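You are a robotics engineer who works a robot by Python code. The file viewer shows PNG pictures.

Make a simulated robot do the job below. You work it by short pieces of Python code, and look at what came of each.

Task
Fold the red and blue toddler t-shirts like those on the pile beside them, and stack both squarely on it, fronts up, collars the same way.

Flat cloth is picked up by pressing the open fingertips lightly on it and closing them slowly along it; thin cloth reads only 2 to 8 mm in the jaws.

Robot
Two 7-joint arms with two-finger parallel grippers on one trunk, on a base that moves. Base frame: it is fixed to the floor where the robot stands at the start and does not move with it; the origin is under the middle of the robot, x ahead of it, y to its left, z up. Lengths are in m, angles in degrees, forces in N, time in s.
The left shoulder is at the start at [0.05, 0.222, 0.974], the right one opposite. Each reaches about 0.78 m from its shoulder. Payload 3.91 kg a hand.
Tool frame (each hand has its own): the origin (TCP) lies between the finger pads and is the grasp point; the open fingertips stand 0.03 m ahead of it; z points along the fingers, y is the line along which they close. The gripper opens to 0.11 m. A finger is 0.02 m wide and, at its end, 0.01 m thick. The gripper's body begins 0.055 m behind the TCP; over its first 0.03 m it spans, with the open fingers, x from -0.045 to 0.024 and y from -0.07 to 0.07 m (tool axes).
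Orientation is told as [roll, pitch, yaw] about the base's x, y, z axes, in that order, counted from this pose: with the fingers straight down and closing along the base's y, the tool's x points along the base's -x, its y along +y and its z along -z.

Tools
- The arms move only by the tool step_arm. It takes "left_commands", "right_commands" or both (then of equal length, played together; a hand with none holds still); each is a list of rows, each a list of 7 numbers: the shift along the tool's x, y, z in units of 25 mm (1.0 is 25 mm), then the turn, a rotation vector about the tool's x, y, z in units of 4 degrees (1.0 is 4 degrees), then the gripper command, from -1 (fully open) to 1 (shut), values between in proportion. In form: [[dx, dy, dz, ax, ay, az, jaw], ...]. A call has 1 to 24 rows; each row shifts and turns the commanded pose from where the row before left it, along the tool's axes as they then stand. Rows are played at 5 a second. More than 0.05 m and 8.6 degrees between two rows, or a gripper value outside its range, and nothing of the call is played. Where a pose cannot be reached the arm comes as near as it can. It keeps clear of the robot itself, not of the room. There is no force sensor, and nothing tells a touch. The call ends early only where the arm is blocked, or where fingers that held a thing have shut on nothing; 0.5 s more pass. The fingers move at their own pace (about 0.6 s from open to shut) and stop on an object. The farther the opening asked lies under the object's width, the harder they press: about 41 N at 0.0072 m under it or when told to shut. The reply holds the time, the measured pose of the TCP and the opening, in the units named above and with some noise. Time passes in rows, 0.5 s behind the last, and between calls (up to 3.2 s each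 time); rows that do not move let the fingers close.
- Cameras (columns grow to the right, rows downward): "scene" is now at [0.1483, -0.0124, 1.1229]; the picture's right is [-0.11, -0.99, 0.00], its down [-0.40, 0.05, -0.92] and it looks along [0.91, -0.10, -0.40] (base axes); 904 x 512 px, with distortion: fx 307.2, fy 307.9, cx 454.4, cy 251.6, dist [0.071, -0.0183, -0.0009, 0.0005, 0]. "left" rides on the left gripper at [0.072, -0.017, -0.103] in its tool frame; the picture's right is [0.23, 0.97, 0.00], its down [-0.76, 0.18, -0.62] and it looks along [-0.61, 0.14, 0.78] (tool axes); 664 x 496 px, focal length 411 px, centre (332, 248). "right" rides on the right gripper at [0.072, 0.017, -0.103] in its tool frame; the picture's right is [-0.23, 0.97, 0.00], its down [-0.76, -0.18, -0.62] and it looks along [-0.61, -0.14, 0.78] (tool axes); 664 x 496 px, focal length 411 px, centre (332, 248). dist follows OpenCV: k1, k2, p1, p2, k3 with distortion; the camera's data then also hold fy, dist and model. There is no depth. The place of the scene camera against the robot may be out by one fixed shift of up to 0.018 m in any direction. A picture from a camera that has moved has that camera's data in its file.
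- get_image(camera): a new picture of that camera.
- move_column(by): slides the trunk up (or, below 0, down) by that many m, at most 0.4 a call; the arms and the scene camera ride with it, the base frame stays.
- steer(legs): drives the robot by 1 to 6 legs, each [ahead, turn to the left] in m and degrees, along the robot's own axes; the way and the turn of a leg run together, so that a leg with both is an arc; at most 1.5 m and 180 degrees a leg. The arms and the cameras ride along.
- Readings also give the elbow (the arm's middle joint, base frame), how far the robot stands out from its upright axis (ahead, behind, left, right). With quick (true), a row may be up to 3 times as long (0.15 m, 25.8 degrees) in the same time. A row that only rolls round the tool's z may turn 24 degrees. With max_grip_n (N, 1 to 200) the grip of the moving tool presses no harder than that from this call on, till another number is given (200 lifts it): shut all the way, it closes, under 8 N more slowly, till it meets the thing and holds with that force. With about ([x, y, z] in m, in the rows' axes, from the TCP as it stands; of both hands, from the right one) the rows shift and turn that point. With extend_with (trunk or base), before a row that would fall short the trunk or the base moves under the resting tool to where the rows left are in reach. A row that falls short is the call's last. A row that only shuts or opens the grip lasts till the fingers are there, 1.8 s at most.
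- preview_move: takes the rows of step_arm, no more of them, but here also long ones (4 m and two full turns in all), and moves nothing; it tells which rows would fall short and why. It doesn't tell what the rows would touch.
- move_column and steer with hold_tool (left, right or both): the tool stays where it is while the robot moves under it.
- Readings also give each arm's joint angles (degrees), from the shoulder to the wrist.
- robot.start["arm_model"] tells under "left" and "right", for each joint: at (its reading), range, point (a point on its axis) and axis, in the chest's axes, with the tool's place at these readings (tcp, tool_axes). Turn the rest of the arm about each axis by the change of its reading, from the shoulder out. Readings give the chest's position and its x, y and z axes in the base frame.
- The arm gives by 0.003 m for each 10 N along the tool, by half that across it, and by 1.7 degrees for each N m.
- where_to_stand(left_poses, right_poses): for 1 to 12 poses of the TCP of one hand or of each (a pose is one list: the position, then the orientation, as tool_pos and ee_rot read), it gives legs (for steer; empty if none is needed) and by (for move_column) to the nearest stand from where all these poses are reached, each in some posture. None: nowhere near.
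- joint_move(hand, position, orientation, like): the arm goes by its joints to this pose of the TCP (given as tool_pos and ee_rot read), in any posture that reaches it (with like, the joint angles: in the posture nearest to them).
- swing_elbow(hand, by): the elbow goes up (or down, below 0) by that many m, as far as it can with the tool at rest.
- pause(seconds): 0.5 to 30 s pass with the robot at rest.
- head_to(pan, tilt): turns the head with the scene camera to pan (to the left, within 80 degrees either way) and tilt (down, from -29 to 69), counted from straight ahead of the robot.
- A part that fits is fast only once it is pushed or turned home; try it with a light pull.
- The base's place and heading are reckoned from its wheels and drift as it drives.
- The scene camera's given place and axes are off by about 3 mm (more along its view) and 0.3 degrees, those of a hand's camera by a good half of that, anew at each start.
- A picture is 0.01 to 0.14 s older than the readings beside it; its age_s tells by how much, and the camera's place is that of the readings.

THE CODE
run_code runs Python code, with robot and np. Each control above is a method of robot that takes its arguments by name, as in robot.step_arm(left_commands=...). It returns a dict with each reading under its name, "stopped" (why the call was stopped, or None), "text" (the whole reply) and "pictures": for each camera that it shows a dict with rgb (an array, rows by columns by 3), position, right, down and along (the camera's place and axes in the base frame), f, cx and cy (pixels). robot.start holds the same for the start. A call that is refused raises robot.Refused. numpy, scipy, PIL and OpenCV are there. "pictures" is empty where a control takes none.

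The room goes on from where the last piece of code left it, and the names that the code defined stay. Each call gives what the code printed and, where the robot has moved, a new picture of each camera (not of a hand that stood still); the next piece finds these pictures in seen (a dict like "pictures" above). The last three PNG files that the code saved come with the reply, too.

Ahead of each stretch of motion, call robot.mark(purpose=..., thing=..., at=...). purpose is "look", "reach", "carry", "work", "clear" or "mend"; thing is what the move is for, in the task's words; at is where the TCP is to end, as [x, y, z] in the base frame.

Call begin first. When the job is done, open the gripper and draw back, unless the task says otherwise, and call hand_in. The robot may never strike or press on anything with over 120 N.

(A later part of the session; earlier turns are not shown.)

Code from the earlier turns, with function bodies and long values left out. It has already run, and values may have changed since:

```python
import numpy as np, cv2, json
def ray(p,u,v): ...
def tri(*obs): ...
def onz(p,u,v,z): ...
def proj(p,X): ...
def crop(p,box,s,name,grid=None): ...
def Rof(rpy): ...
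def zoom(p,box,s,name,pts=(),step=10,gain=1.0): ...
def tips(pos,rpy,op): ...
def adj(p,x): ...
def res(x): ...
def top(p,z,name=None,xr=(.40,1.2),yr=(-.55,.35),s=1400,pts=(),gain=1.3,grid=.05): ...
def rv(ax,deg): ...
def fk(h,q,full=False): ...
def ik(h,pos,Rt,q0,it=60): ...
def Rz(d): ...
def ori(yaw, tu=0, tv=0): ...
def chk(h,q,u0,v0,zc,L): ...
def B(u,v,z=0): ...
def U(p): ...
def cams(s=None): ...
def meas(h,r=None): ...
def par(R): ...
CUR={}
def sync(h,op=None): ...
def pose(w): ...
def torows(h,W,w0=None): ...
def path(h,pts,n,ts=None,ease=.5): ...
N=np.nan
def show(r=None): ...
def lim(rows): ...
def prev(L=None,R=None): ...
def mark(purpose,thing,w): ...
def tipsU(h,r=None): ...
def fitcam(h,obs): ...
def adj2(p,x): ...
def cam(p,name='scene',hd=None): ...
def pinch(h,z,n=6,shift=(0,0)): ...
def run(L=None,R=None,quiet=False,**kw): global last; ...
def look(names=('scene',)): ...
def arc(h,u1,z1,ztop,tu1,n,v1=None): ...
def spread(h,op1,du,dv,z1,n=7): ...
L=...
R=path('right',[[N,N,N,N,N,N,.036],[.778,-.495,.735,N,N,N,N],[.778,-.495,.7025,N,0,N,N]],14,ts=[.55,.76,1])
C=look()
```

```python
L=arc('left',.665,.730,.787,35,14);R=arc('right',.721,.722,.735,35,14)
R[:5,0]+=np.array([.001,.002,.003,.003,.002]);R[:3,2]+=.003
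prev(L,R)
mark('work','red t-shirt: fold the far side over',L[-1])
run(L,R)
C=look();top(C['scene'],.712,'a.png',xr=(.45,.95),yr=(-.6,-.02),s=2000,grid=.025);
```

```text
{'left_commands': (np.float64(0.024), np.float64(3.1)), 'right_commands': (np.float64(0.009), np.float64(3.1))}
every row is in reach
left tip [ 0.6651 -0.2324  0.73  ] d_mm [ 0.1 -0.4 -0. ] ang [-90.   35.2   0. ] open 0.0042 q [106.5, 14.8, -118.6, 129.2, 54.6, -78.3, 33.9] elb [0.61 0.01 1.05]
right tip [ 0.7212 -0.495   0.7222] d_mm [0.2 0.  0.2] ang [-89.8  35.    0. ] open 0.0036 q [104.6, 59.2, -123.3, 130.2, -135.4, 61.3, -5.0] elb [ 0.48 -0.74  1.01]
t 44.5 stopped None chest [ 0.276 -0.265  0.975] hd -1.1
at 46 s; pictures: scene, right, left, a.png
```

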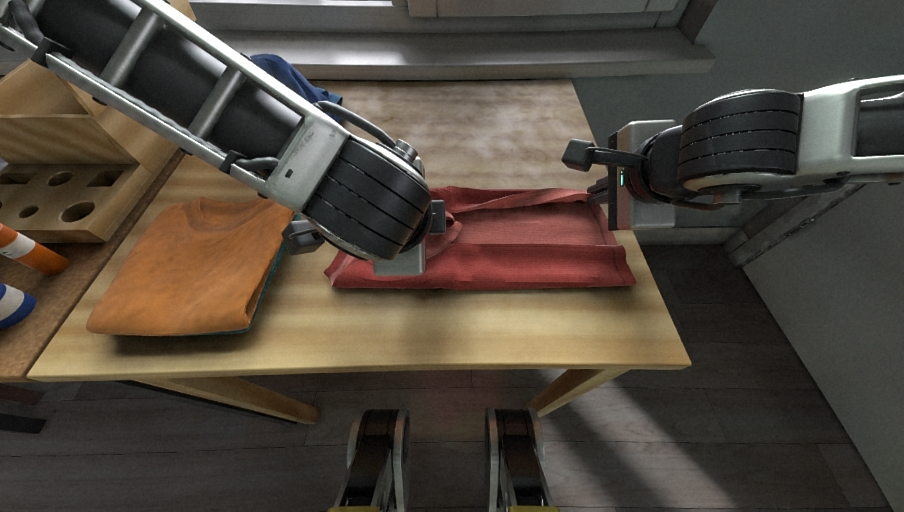

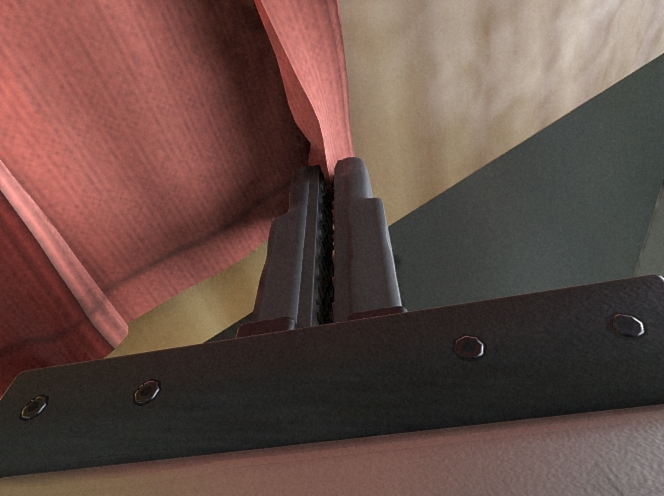

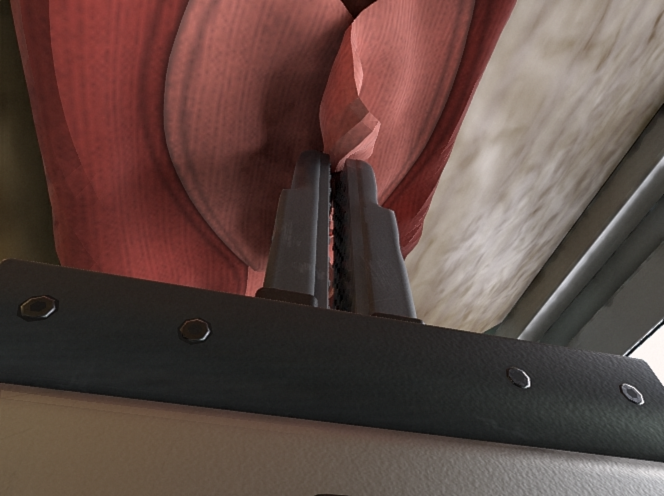

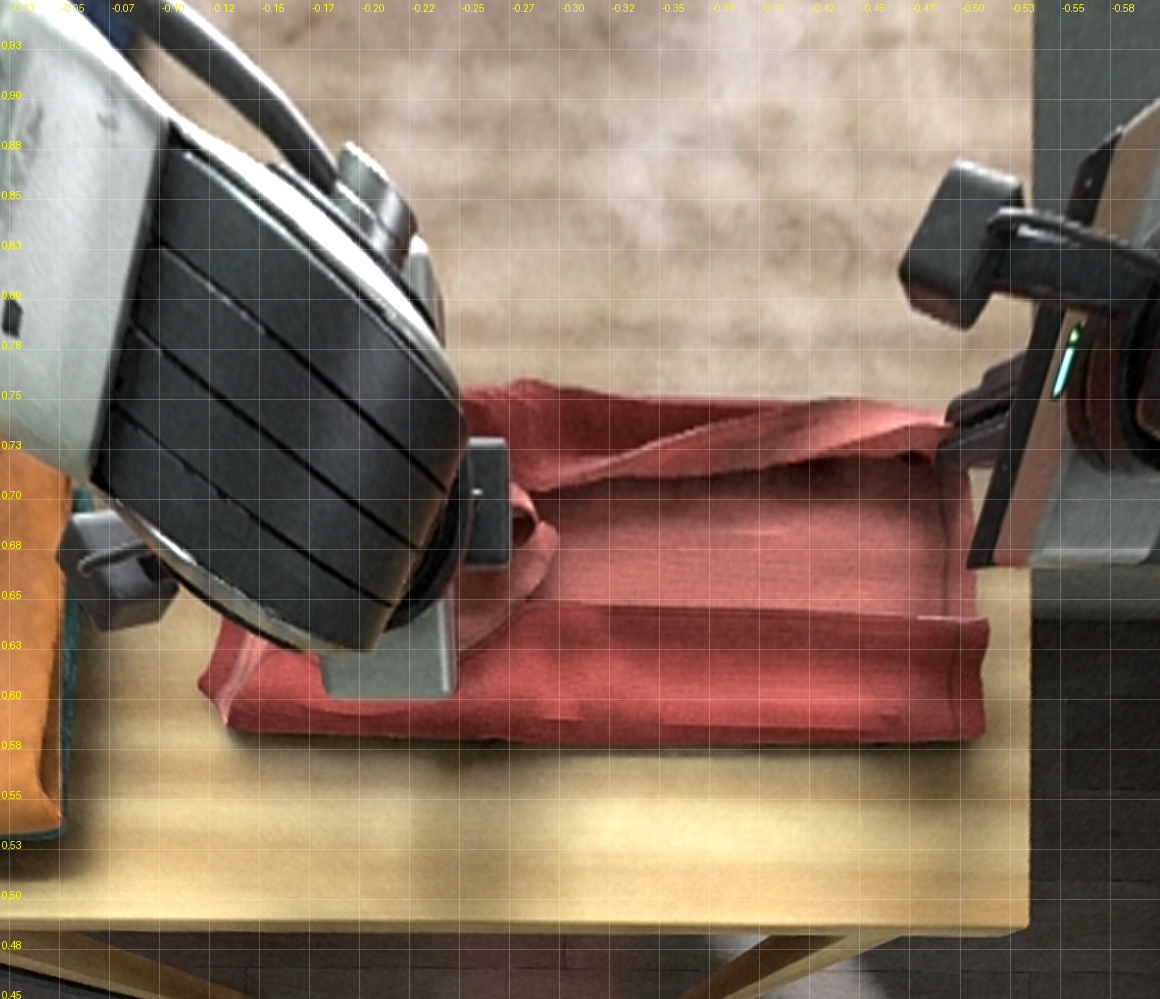

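```python
L=path('left',[[.662,N,.727,N,33,N,.0],[.660,N,.728,N,30,N,.018],[.652,N,.729,N,24,N,.028],[.632,N,.74,N,14,N,.03],[.65,N,.772,N,2,N,.022],[.70,N,.765,N,-4,N,.012]],16,ts=[.08,.2,.33,.5,.75,1],ease=.1)
R=path('right',[[.718,N,.719,N,33,N,.0],[.716,N,.720,N,29,N,.016],[.710,N,.720,N,20,N,.026],[.692,N,.717,N,8,N,.026],[.676,N,.717,N,0,N,.026],[.672,N,.755,N,0,N,.026]],16,ts=[.08,.2,.36,.56,.75,1],ease=.1)
mark('clear','red t-shirt: far side',L[-1])
run(L,R)
C=look();top(C['scene'],.712,'a.png',xr=(.45,.95),yr=(-.6,-.02),s=2000,grid=.025);
```

```text
left tip [ 0.7006 -0.2322  0.7646] d_mm [ 0.6 -0.2 -0.4] ang [-90.   -4.1   0. ] open 0.0112 q [104.0, 19.6, -105.9, 93.9, 106.6, -79.5, -18.4] elb [0.61 0.03 1.04]
right tip [ 0.672  -0.4949  0.7547] d_mm [-0.   0.1 -0.3] ang [-90.2   0.2  -0.2] open 0.0246 q [112.8, 52.4, -117.7, 114.7, -81.5, 76.0, -33.1] elb [ 0.5  -0.72  1.04]
t 50.3 stopped None chest [ 0.276 -0.265  0.974] hd -1.1
at 50 s; pictures: scene, right, left, a.png
```

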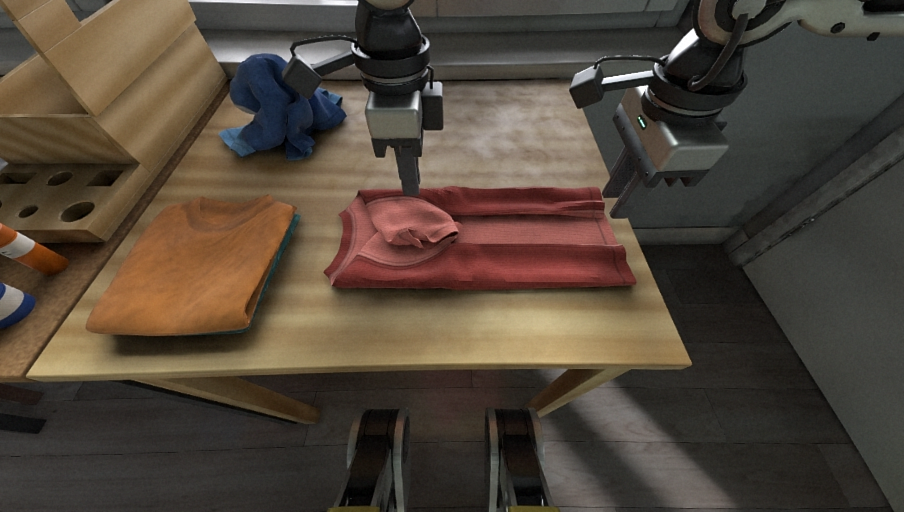

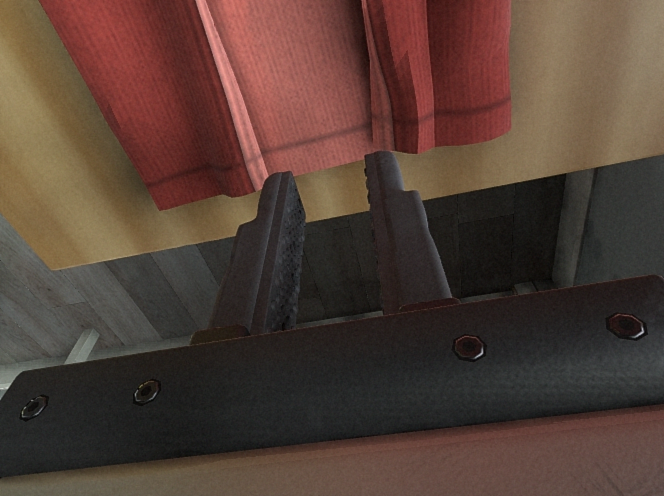

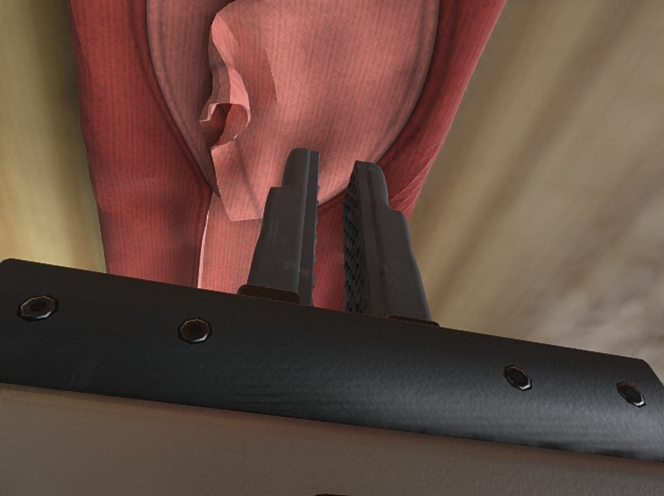

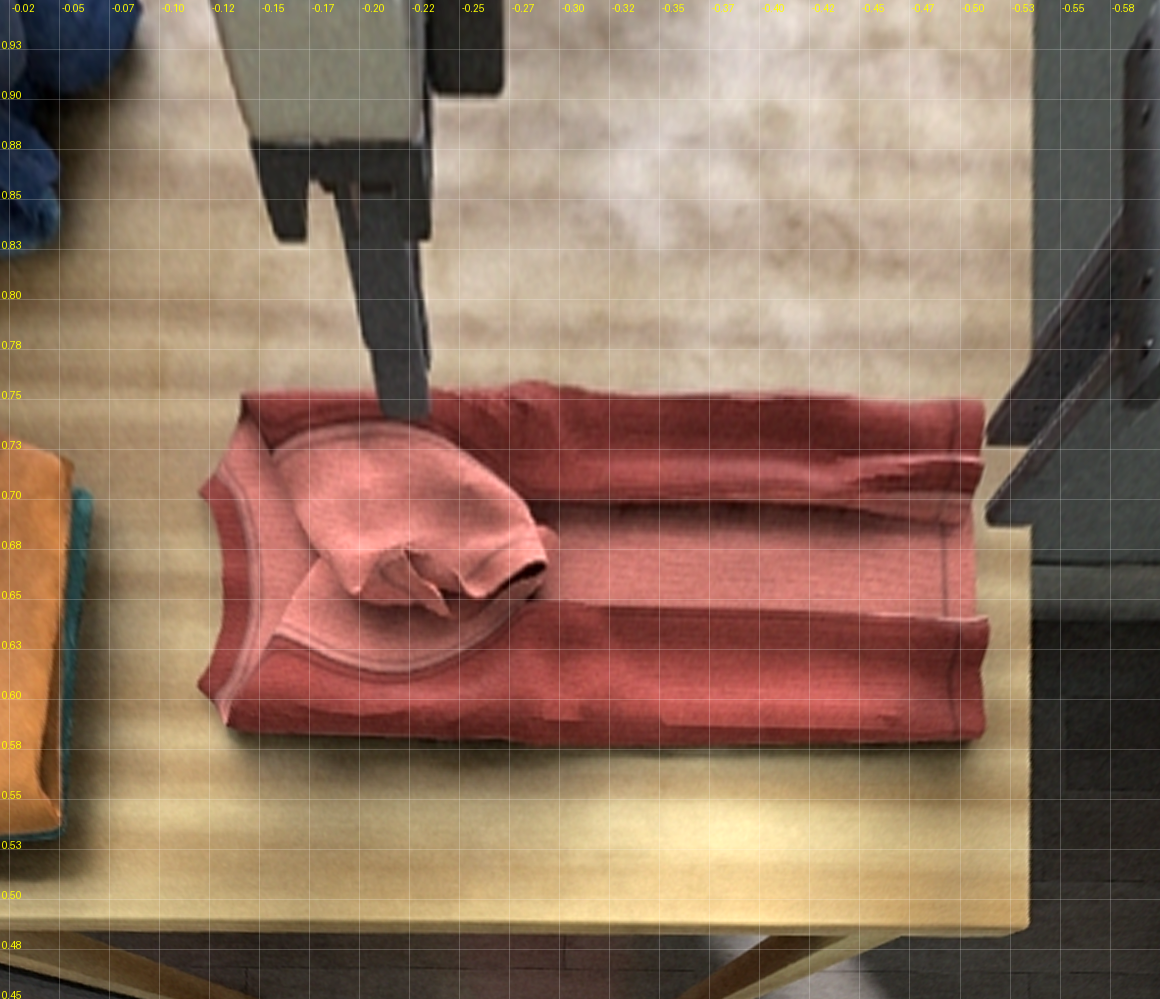

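```python
L=path('left',[[.690,-.226,.735,N,-4,N,.012],[.690,-.226,.7105,N,-4,N,.012]],5,ts=[.5,1])
R=path('right',[[.666,-.465,.74,N,0,N,.108]],5)
mark('work','red t-shirt: smooth the folded sleeve',[.652,-.226,.713,-90,-4,0,0])
run(L,R)
run(spread('left',.09,-.039,0,.7128))
```

```text
left tip [ 0.6906 -0.226   0.7101] d_mm [ 0.6 -0.  -0.4] ang [-89.9  -4.1  -0. ] open 0.0112 q [98.5, 20.4, -109.1, 96.5, 100.5, -74.3, -16.1] elb [0.62 0.04 1.01]
right tip [ 0.6664 -0.4649  0.74  ] d_mm [0.4 0.1 0. ] ang [-89.8   0.2  -0.3] open 0.1076 q [111.1, 47.3, -118.5, 115.7, -82.6, 72.9, -27.5] elb [ 0.52 -0.7   1.04]
t 51.7 stopped None chest [ 0.276 -0.265  0.974] hd -1.1
left tip [ 0.6518 -0.2261  0.7126] d_mm [ 0.8 -0.1 -0.2] ang [-89.9  -4.   -0.1] open 0.0904 q [100.4, 22.0, -110.0, 105.9, 99.4, -72.5, -8.6] elb [0.61 0.04 1.02]
right tip [ 0.6665 -0.4652  0.7403] d_mm [ 0.5 -0.2  0.3] ang [-89.8   0.2  -0.2] open 0.1076 q [111.2, 47.3, -118.4, 115.7, -82.6, 72.9, -27.6] elb [ 0.52 -0.7   1.04]
t 53.4 stopped None chest [ 0.276 -0.265  0.974] hd -1.1
at 54 s; pictures: scene, right, left
```

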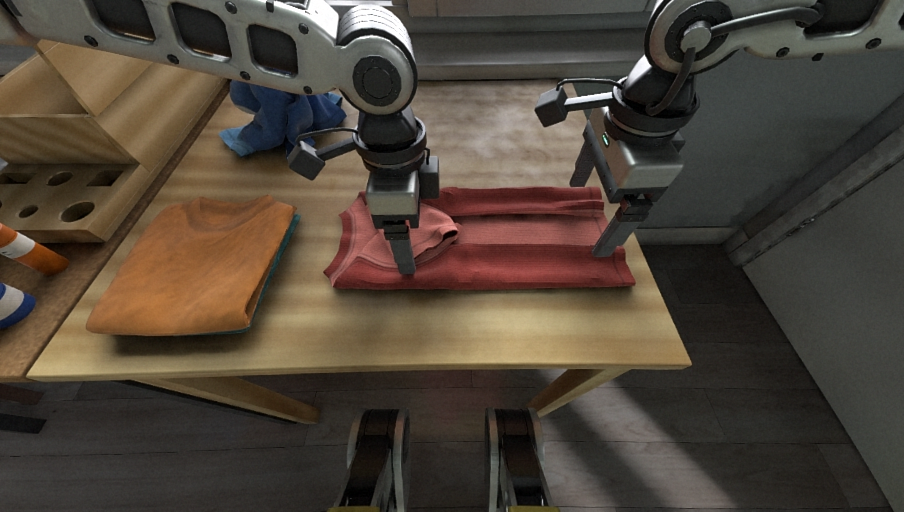

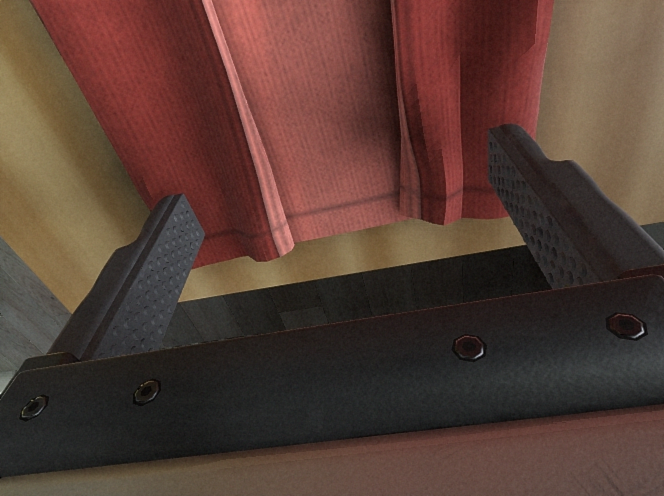

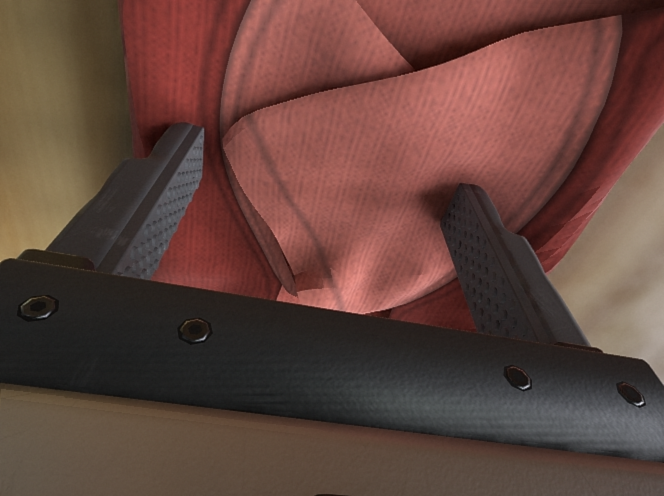

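```python
L=path('left',[[.654,-.222,.732,N,-3,N,.095],[.666,-.195,.73,N,0,N,.108],[.666,-.193,.7052,N,0,N,.108]],7,ts=[.28,.6,1])
R=path('right',[[.666,-.465,.73,N,0,N,N],[.666,-.465,.7052,N,0,N,N]],7,ts=[.6,1])
mark('reach','red t-shirt: rest fingertips on the strip',L[-1])
run(L,R)
def rigid(h,c0,c1,ang,fs,w0=None):
    w=(CUR[h] if w0 is None else w0).copy();W=[]
    for f in fs:
        x=w.copy();c=np.array(c0)+(np.array(c1)-c0)*f
        x[:2]=c+(Rz(ang*f)@np.r_[w[:2]-c0,0])[:2];x[3]=w[3]+ang*f;W.append(x)
    return np.array(W)
c0=np.array([.666,-.314]);c1=np.array([.646,-.25])
t=np.arange(1,25)/24;fs=.5*t+.5*(3*t*t-2*t**3)
RL=rigid('left',c0,c1,90,fs);RR=rigid('right',c0,c1,90,fs)
print(RL[-1],RR[-1]);prev(RL,RR)
```

```text
left tip [ 0.6663 -0.1934  0.7062] d_mm [ 0.3 -0.4  1. ] ang [-90.    0.   -0.2] open 0.1076 q [101.2, 27.7, -112.4, 109.6, 94.0, -70.4, -9.6] elb [0.6  0.07 1.02]
right tip [ 0.666  -0.4649  0.7069] d_mm [-0.   0.1  1.7] ang [-89.8   0.3  -0.2] open 0.1076 q [106.8, 46.5, -120.2, 115.1, -87.1, 69.2, -26.2] elb [ 0.53 -0.7   1.03]
t 55.5 stopped None chest [ 0.276 -0.265  0.975] hd -1.1
[ 0.525  -0.25    0.7052  0.      0.      0.      0.108 ] [ 7.97000000e-01 -2.50000000e-01  7.05200000e-01 -1.42108547e-14
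  0.00000000e+00  0.00000000e+00  1.08000000e-01]
{'left_commands': (np.float64(0.009), np.float64(4.7)), 'right_commands': (np.float64(0.014), np.float64(4.7))}
every row is in reach
at 55 s; pictures: scene, right, left
```

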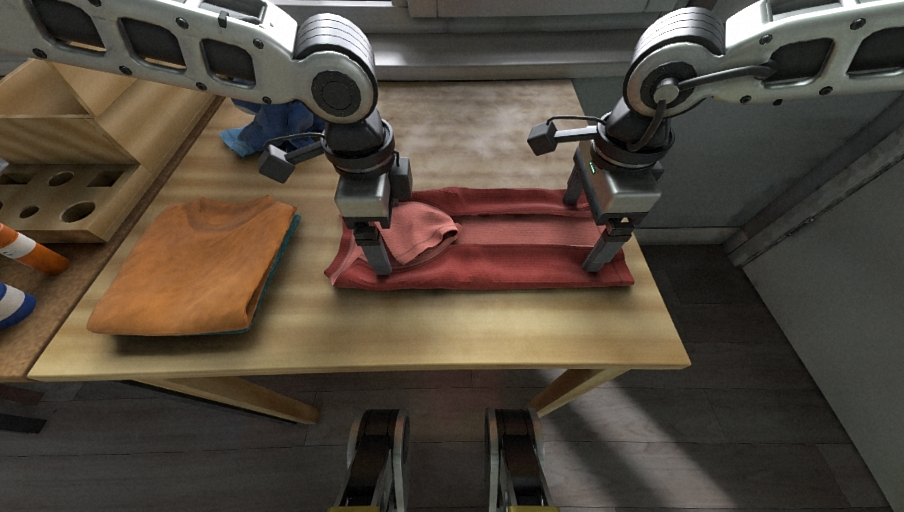

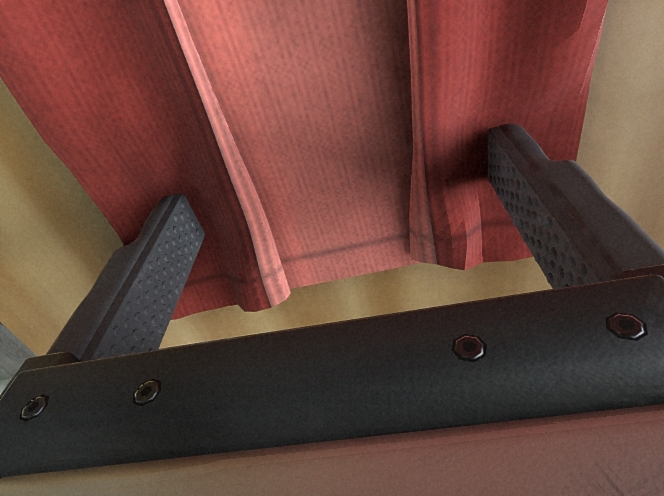

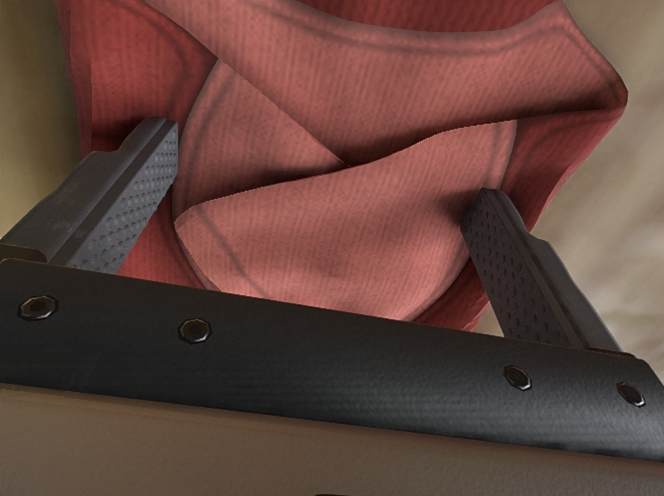

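```python
RL[:,2]=.7053;RR[:,2]=.7058
mark('work','red t-shirt: turn the strip on the table',RL[-1])
run(RL[:5],RR[:5])
C=look();top(C['scene'],.712,'a.png',xr=(.45,.95),yr=(-.6,-.02),s=2000,grid=.025);
```

```text
left tip [ 0.6334 -0.1872  0.7064] d_mm [ 0.8 -0.7  1.1] ang [-75.8   0.2  -0.1] open 0.1074 q [102.0, 30.0, -112.9, 117.6, 91.4, -70.2, 10.8] elb [0.6  0.08 1.02]
right tip [ 0.7008 -0.4494  0.7072] d_mm [0.4 0.6 1.4] ang [-75.7   0.3  -0. ] open 0.1076 q [104.4, 41.0, -117.5, 106.2, -84.5, 69.8, -43.8] elb [ 0.55 -0.67  1.02]
t 56.9 stopped None chest [ 0.276 -0.265  0.975] hd -1.1
at 57 s; pictures: scene, right, left, a.png
```

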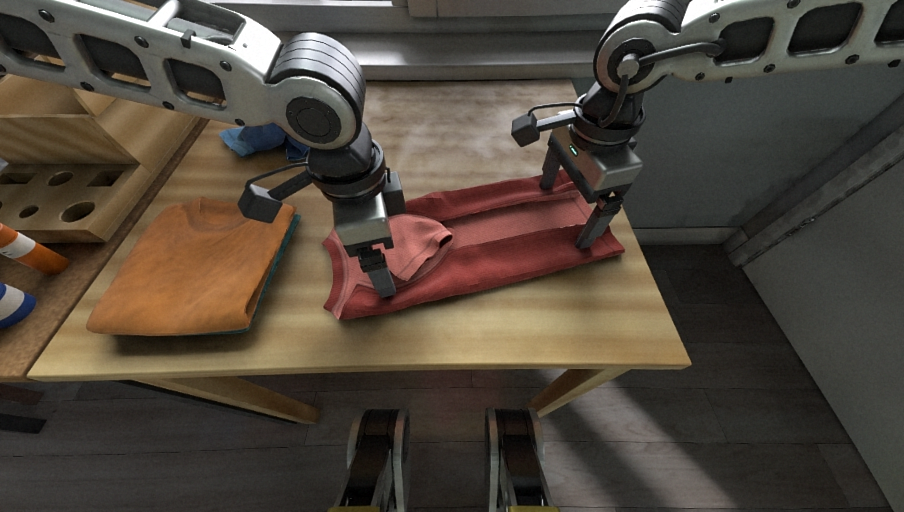

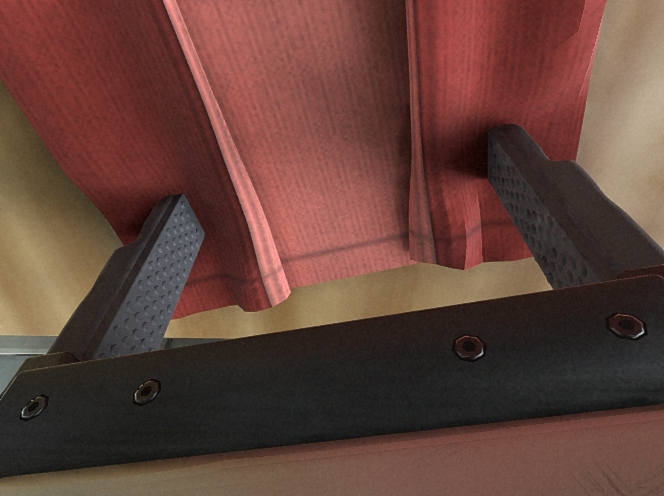

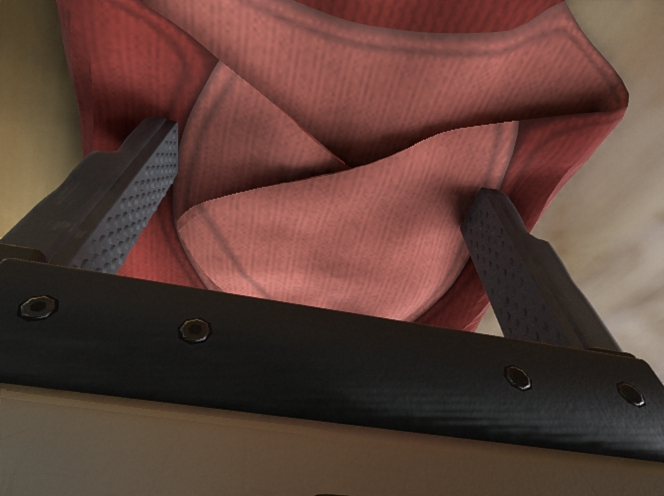

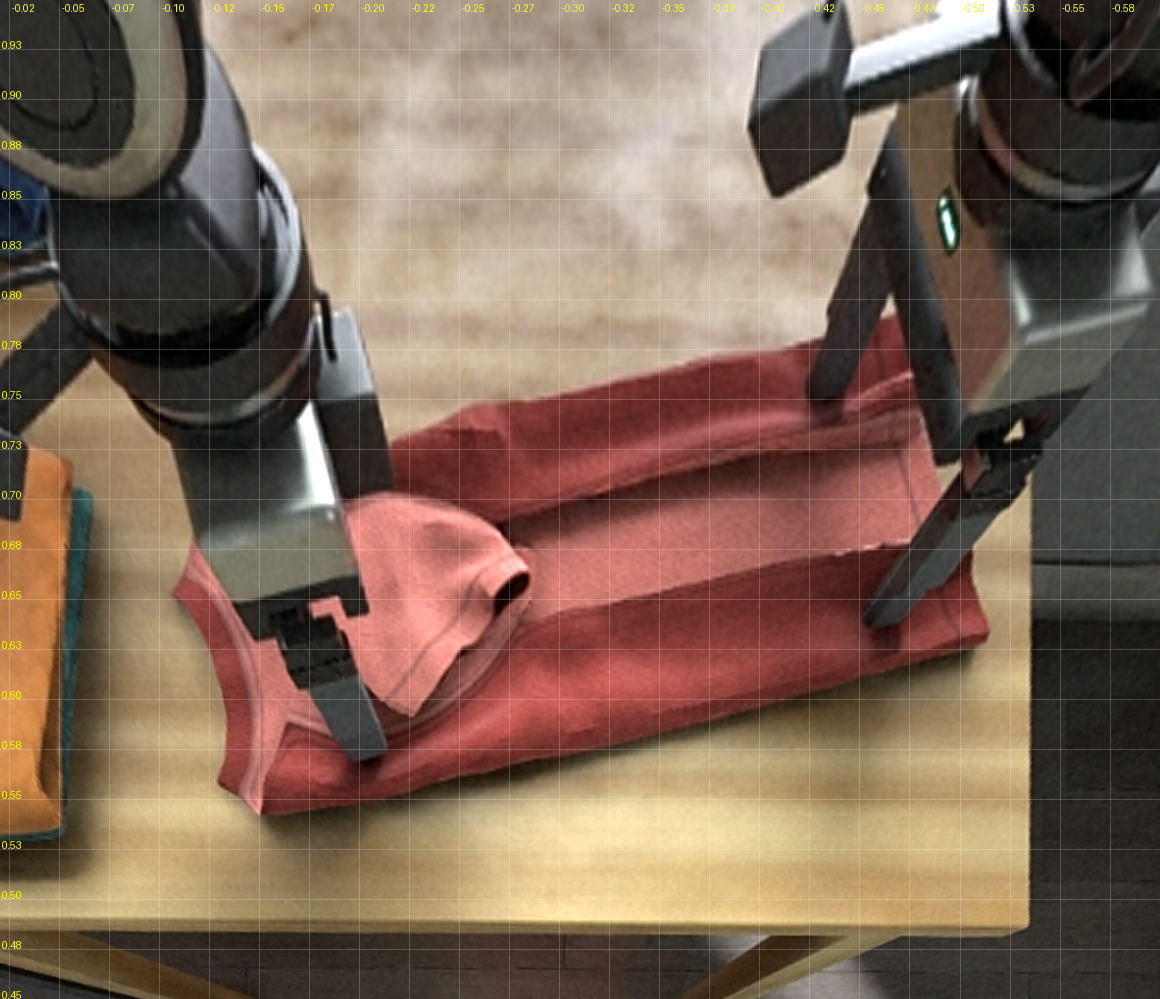

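```python
ex=(fs[5:]-fs[4])/(1-fs[4])
RL2=RL[5:].copy();RR2=RR[5:].copy();RL2[:,0]-=.013*ex;RR2[:,0]-=.013*ex
prev(RL2,RR2)
mark('work','red t-shirt: turn the strip on the table',RL2[-1])
run(RL2,RR2)
C=look(('scene','left','right'));top(C['scene'],.712,'a.png',xr=(.40,.95),yr=(-.55,.0),s=2000,grid=.025);
```

```text
{'left_commands': (np.float64(0.01), np.float64(4.7)), 'right_commands': (np.float64(0.014), np.float64(4.7))}
every row is in reach
left tip [ 0.5129 -0.2503  0.7061] d_mm [ 0.9 -0.3  0.8] ang [-0.2  0.3  0.2] open 0.1074 q [99.5, 13.3, -108.4, 131.0, 86.3, -72.1, 117.8] elb [ 0.62 -0.    1.02]
right tip [ 0.7844 -0.2497  0.707 ] d_mm [0.4 0.3 1.2] ang [-0.1  0.2  0.2] open 0.1076 q [93.3, 0.8, -106.4, 62.0, -79.2, 77.0, -121.6] elb [ 0.62 -0.48  0.99]
t 61.2 stopped None chest [ 0.276 -0.265  0.975] hd -1.1
at 62 s; pictures: scene, right, left, a.png
```

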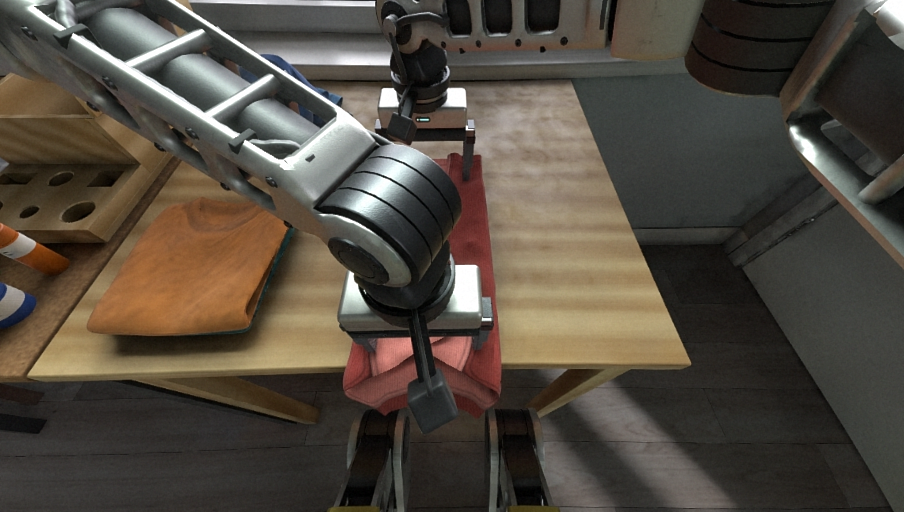

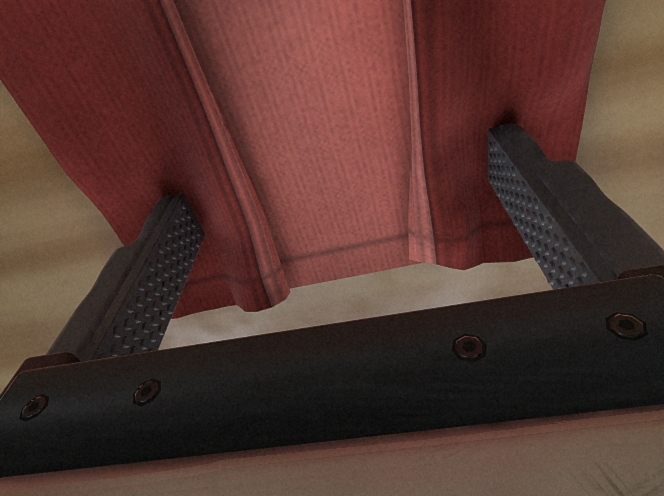

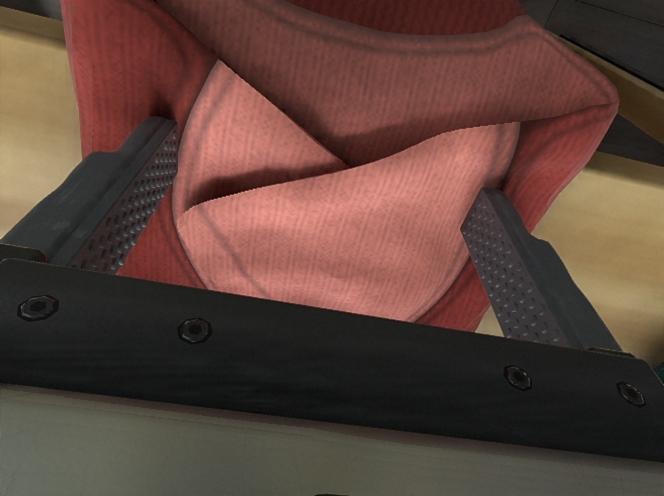

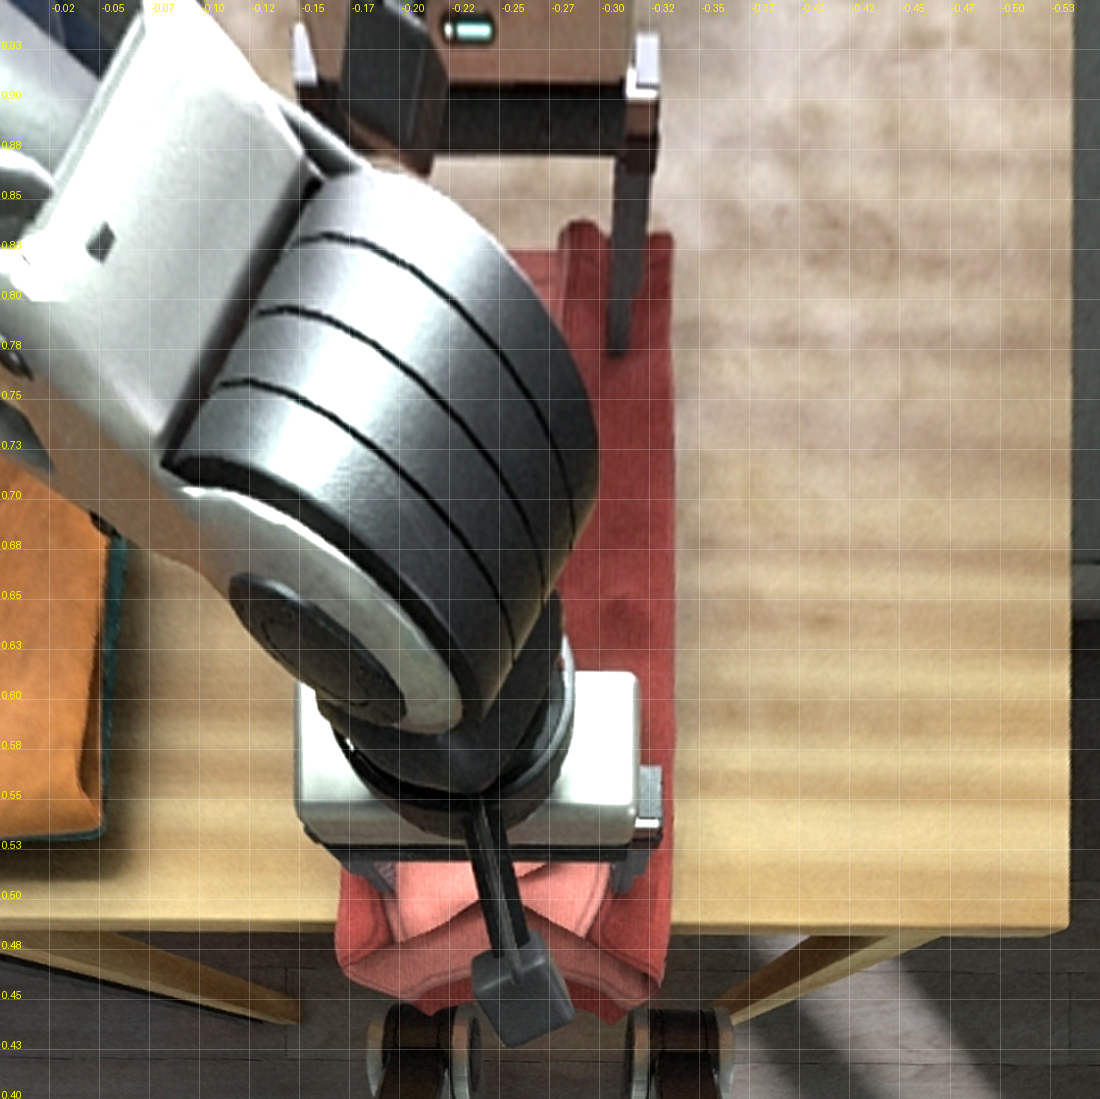

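```python
for sl,sr in[(0,0),(5,5),(8,8),(11,11),(14,14)]:
    L=np.array([[.52,-.245,.76,0,0,0,.1],[.65,-.16,.77,-60,0,-sl,.06],[.799,-.195,.74,-90,0,-sl,.04],[.799,-.195,.708,-90,0,-sl,.04],[.65,-.195,.85,-90,10,-sl,.04],[.51,-.195,.73,-90,15,-sl,.04]])
    R=np.array([[.784,-.255,.76,0,0,0,.1],[.79,-.32,.77,-60,0,sr,.06],[.799,-.309,.74,-90,0,sr,.04],[.799,-.309,.708,-90,0,sr,.04],[.65,-.309,.85,-90,10,sr,.04],[.51,-.309,.73,-90,15,sr,.04]])
    print(sl,sr);prev(L,R)
```

```text
0 0
{'left_commands': (np.float64(0.209), np.float64(60.0)), 'right_commands': (np.float64(0.209), np.float64(60.0))}
left hand would fall short: row 6 (row 6: joint 4 at its end (1 is at the shoulder); short by 0.042 m and 1.0 degrees; the last pose is in reach with the trunk moved by 0.1 m; with extend_with the robot looks for a place from which the rows are in reach)
5 5
{'left_commands': (np.float64(0.209), np.float64(60.2)), 'right_commands': (np.float64(0.209), np.float64(60.2))}
left hand would fall short: row 6 (row 6: joint 4 at its end (1 is at the shoulder); short by 0.06 m and 2.0 degrees; the last pose is in reach with the trunk moved by 0.1 m; with extend_with the robot looks for a place from which the rows are in reach)
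right hand would fall short: row 6 (row 6: joint 4 at its end (1 is at the shoulder); short by 0.017 m and 1.0 degrees; the last pose is in reach with the trunk moved by 0.05 m; with extend_with the robot looks for a place from which the rows are in reach)
8 8
{'left_commands': (np.float64(0.209), np.float64(60.5)), 'right_commands': (np.float64(0.209), np.float64(60.5))}
left hand would fall short: row 6 (row 6: joint 4 at its end (1 is at the shoulder); short by 0.071 m and 2.0 degrees; the last pose is in reach with the trunk moved by 0.1 m; with extend_with the robot looks for a place from which the rows are in reach)
right hand would fall short: row 6 (row 6: joint 4 at its end (1 is at the shoulder); short by 0.031 m and 1.0 degrees; the last pose is in reach with the trunk moved by 0.1 m; with extend_with the robot looks for a place from which the rows are in reach)
11 11
{'left_commands': (np.float64(0.209), np.float64(60.9)), 'right_commands': (np.float64(0.209), np.float64(60.9))}
left hand would fall short: row 6 (row 6: joint 4 at its end (1 is at the shoulder); short by 0.078 m and 2.0 degrees; the last pose is in reach with the trunk moved by 0.15 m; with extend_with the robot looks for a place from which the rows are in reach)
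right hand would fall short: row 6 (row 6: joint 4 at its end (1 is at the shoulder); short by 0.043 m and 1.0 degrees; the last pose is in reach with the trunk moved by 0.1 m; with extend_with the robot looks for a place from which the rows are in reach)
14 14
{'left_commands': (np.float64(0.209), np.float64(61.5)), 'right_commands': (np.float64(0.209), np.float64(61.5))}
left hand would fall short: row 6 (row 6: joint 4 at its end (1 is at the shoulder); short by 0.083 m and 2.0 degrees; the last pose is in reach with the trunk moved by 0.15 m; with extend_with the robot looks for a place from which the rows are in reach)
right hand would fall short: row 6 (row 6: joint 4 at its end (1 is at the shoulder); short by 0.053 m and 1.0 degrees; the last pose is in reach with the trunk moved by 0.1 m; with extend_with the robot looks for a place from which the rows are in reach)
at 62 s; pictures: scene
```

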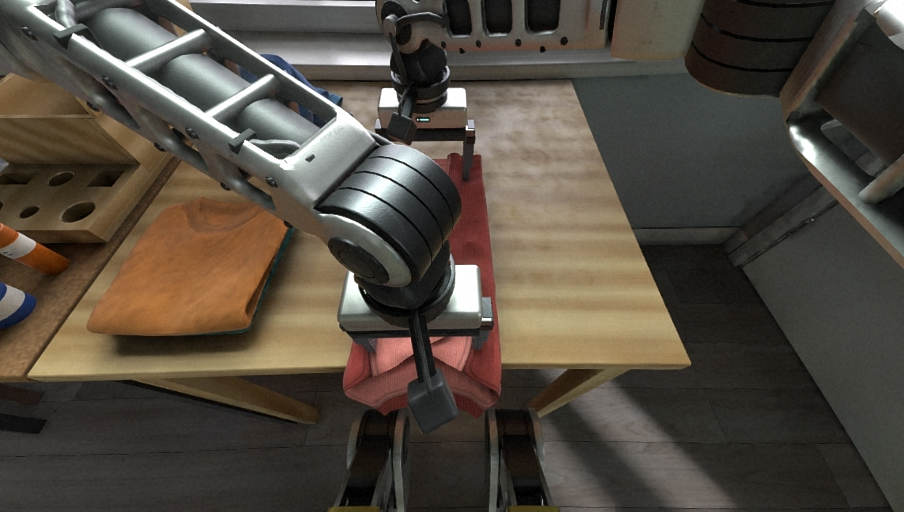

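```python
def body(h,w):
    p,R=pose(np.array(w,float));op=w[6];P=[]
    for s in(-1,1):
        for z in(.02,0,-.02,-.04):P.append([0,s*(op/2+.008),z,.013])
    for x in(-.033,-.01,.012):
        for y in np.linspace(-.058,.058,7):
            for z in(-.067,-.085,-.10):P.append([x,y,z,.014])
    for z in(-.12,-.14,-.16):P.append([0,0,z,.043])
    P.append([0,0,-.19,.055]);sy=-1 if h=='left' else 1
    P.append([.084,sy*.02,-.12,.033]);P.append([.05,sy*.01,-.135,.02])
    P=np.array(P);return p+P[:,:3]@R.T,P[:,3]
def gap(L,R):
    o=[]
    for a,b in zip(L,R):
        A,ra=body('left',a);Bb,rb=body('right',b)
        o.append((np.linalg.norm(A[:,None]-Bb[None],axis=2)-ra[:,None]-rb[None]).min())
    return np.round(o,3)
def lowest(h,W):
    return np.round([(lambda A,r:(A[8:,2]-r[8:]).min())(*body(h,w)) for w in W],3)
L=path('left',[[.515,-.248,.735,-3,0,0,.105],[.60,-.20,.765,-40,0,-6,.07],[.76,-.19,.755,-85,0,-12,.045],[.798,-.193,.735,-90,0,-12,.042]],17,ts=[.12,.45,.83,1],ease=.3)
R=path('right',[[.784,-.252,.735,-3,0,0,.105],[.795,-.31,.755,-40,0,9,.07],[.798,-.313,.745,-85,0,12,.045],[.798,-.311,.735,-90,0,12,.042]],17,ts=[.12,.45,.83,1],ease=.3)
print(gap(L,R));prev(L,R)
```

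```text
[0.109 0.108 0.104 0.098 0.092 0.088 0.087 0.079 0.065 0.051 0.039 0.032
 0.027 0.025 0.023 0.023 0.022]
{'left_commands': (np.float64(0.032), np.float64(9.7)), 'right_commands': (np.float64(0.018), np.float64(9.6))}
every row is in reach
at 62 s; pictures: scene
```

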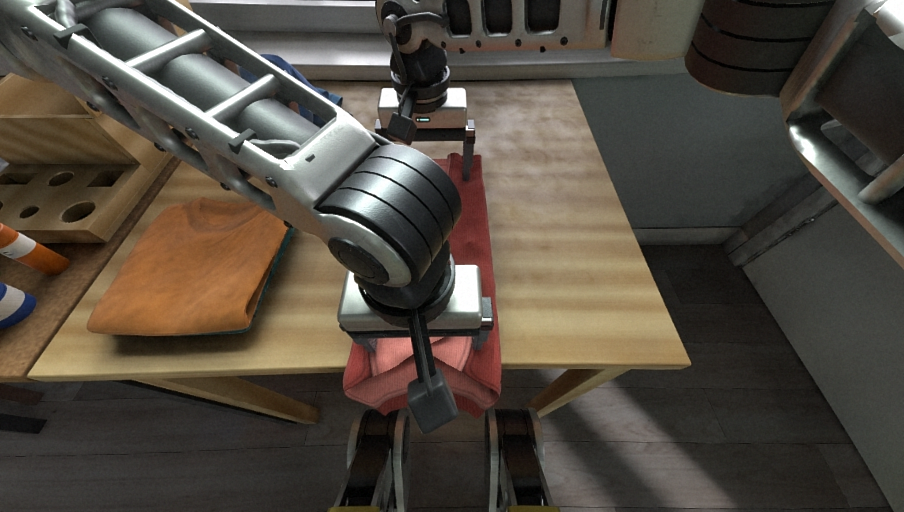

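```python
L=path('left',[[.515,-.248,.735,-3,0,0,.105],[.60,-.20,.765,-40,0,-6,.07],[.76,-.19,.755,-82,0,-12,.045],[.798,-.193,.735,-90,0,-12,.042]],19,ts=[.11,.45,.83,1],ease=.2)
R=path('right',[[.784,-.252,.735,-3,0,0,.105],[.795,-.31,.755,-40,0,8,.07],[.798,-.313,.745,-82,0,12,.045],[.798,-.311,.735,-90,0,12,.042]],19,ts=[.11,.45,.83,1],ease=.2)
print(gap(L,R).min(),lim(torows('left',L)),lim(torows('right',R)))
mark('reach','red t-shirt: hem corners',[.798,-.193,.708,-90,0,-12,0])
run(L,R)
C=look(('scene','left','right'));top(C['scene'],.712,'a.png',xr=(.40,.95),yr=(-.55,.0),s=2000,grid=.025);
top(C['right'],.712,'b.png',xr=(.70,.88),yr=(-.38,-.2),s=4000,grid=.02);top(C['left'],.712,'c.png',xr=(.70,.88),yr=(-.30,-.12),s=4000,grid=.02);
```

```text
0.022 (np.float64(0.028), np.float64(7.5)) (np.float64(0.015), np.float64(7.6))
left tip [ 0.7988 -0.1933  0.7341] d_mm [ 0.8 -0.3 -0.9] ang [-90.1   0.1 -12. ] open 0.0424 q [91.8, 26.8, -97.6, 78.2, 100.5, -74.2, -39.3] elb [0.61 0.07 0.98]
right tip [ 0.7984 -0.3103  0.735 ] d_mm [ 0.4  0.7 -0. ] ang [-90.    0.1  12. ] open 0.0416 q [99.0, 17.1, -109.7, 72.8, -68.5, 67.2, -41.0] elb [ 0.61 -0.56  1.01]
t 66.3 stopped None chest [ 0.276 -0.265  0.974] hd -1.1
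at 66 s; pictures: scene, right, left, a.png, b.png, c.png
```

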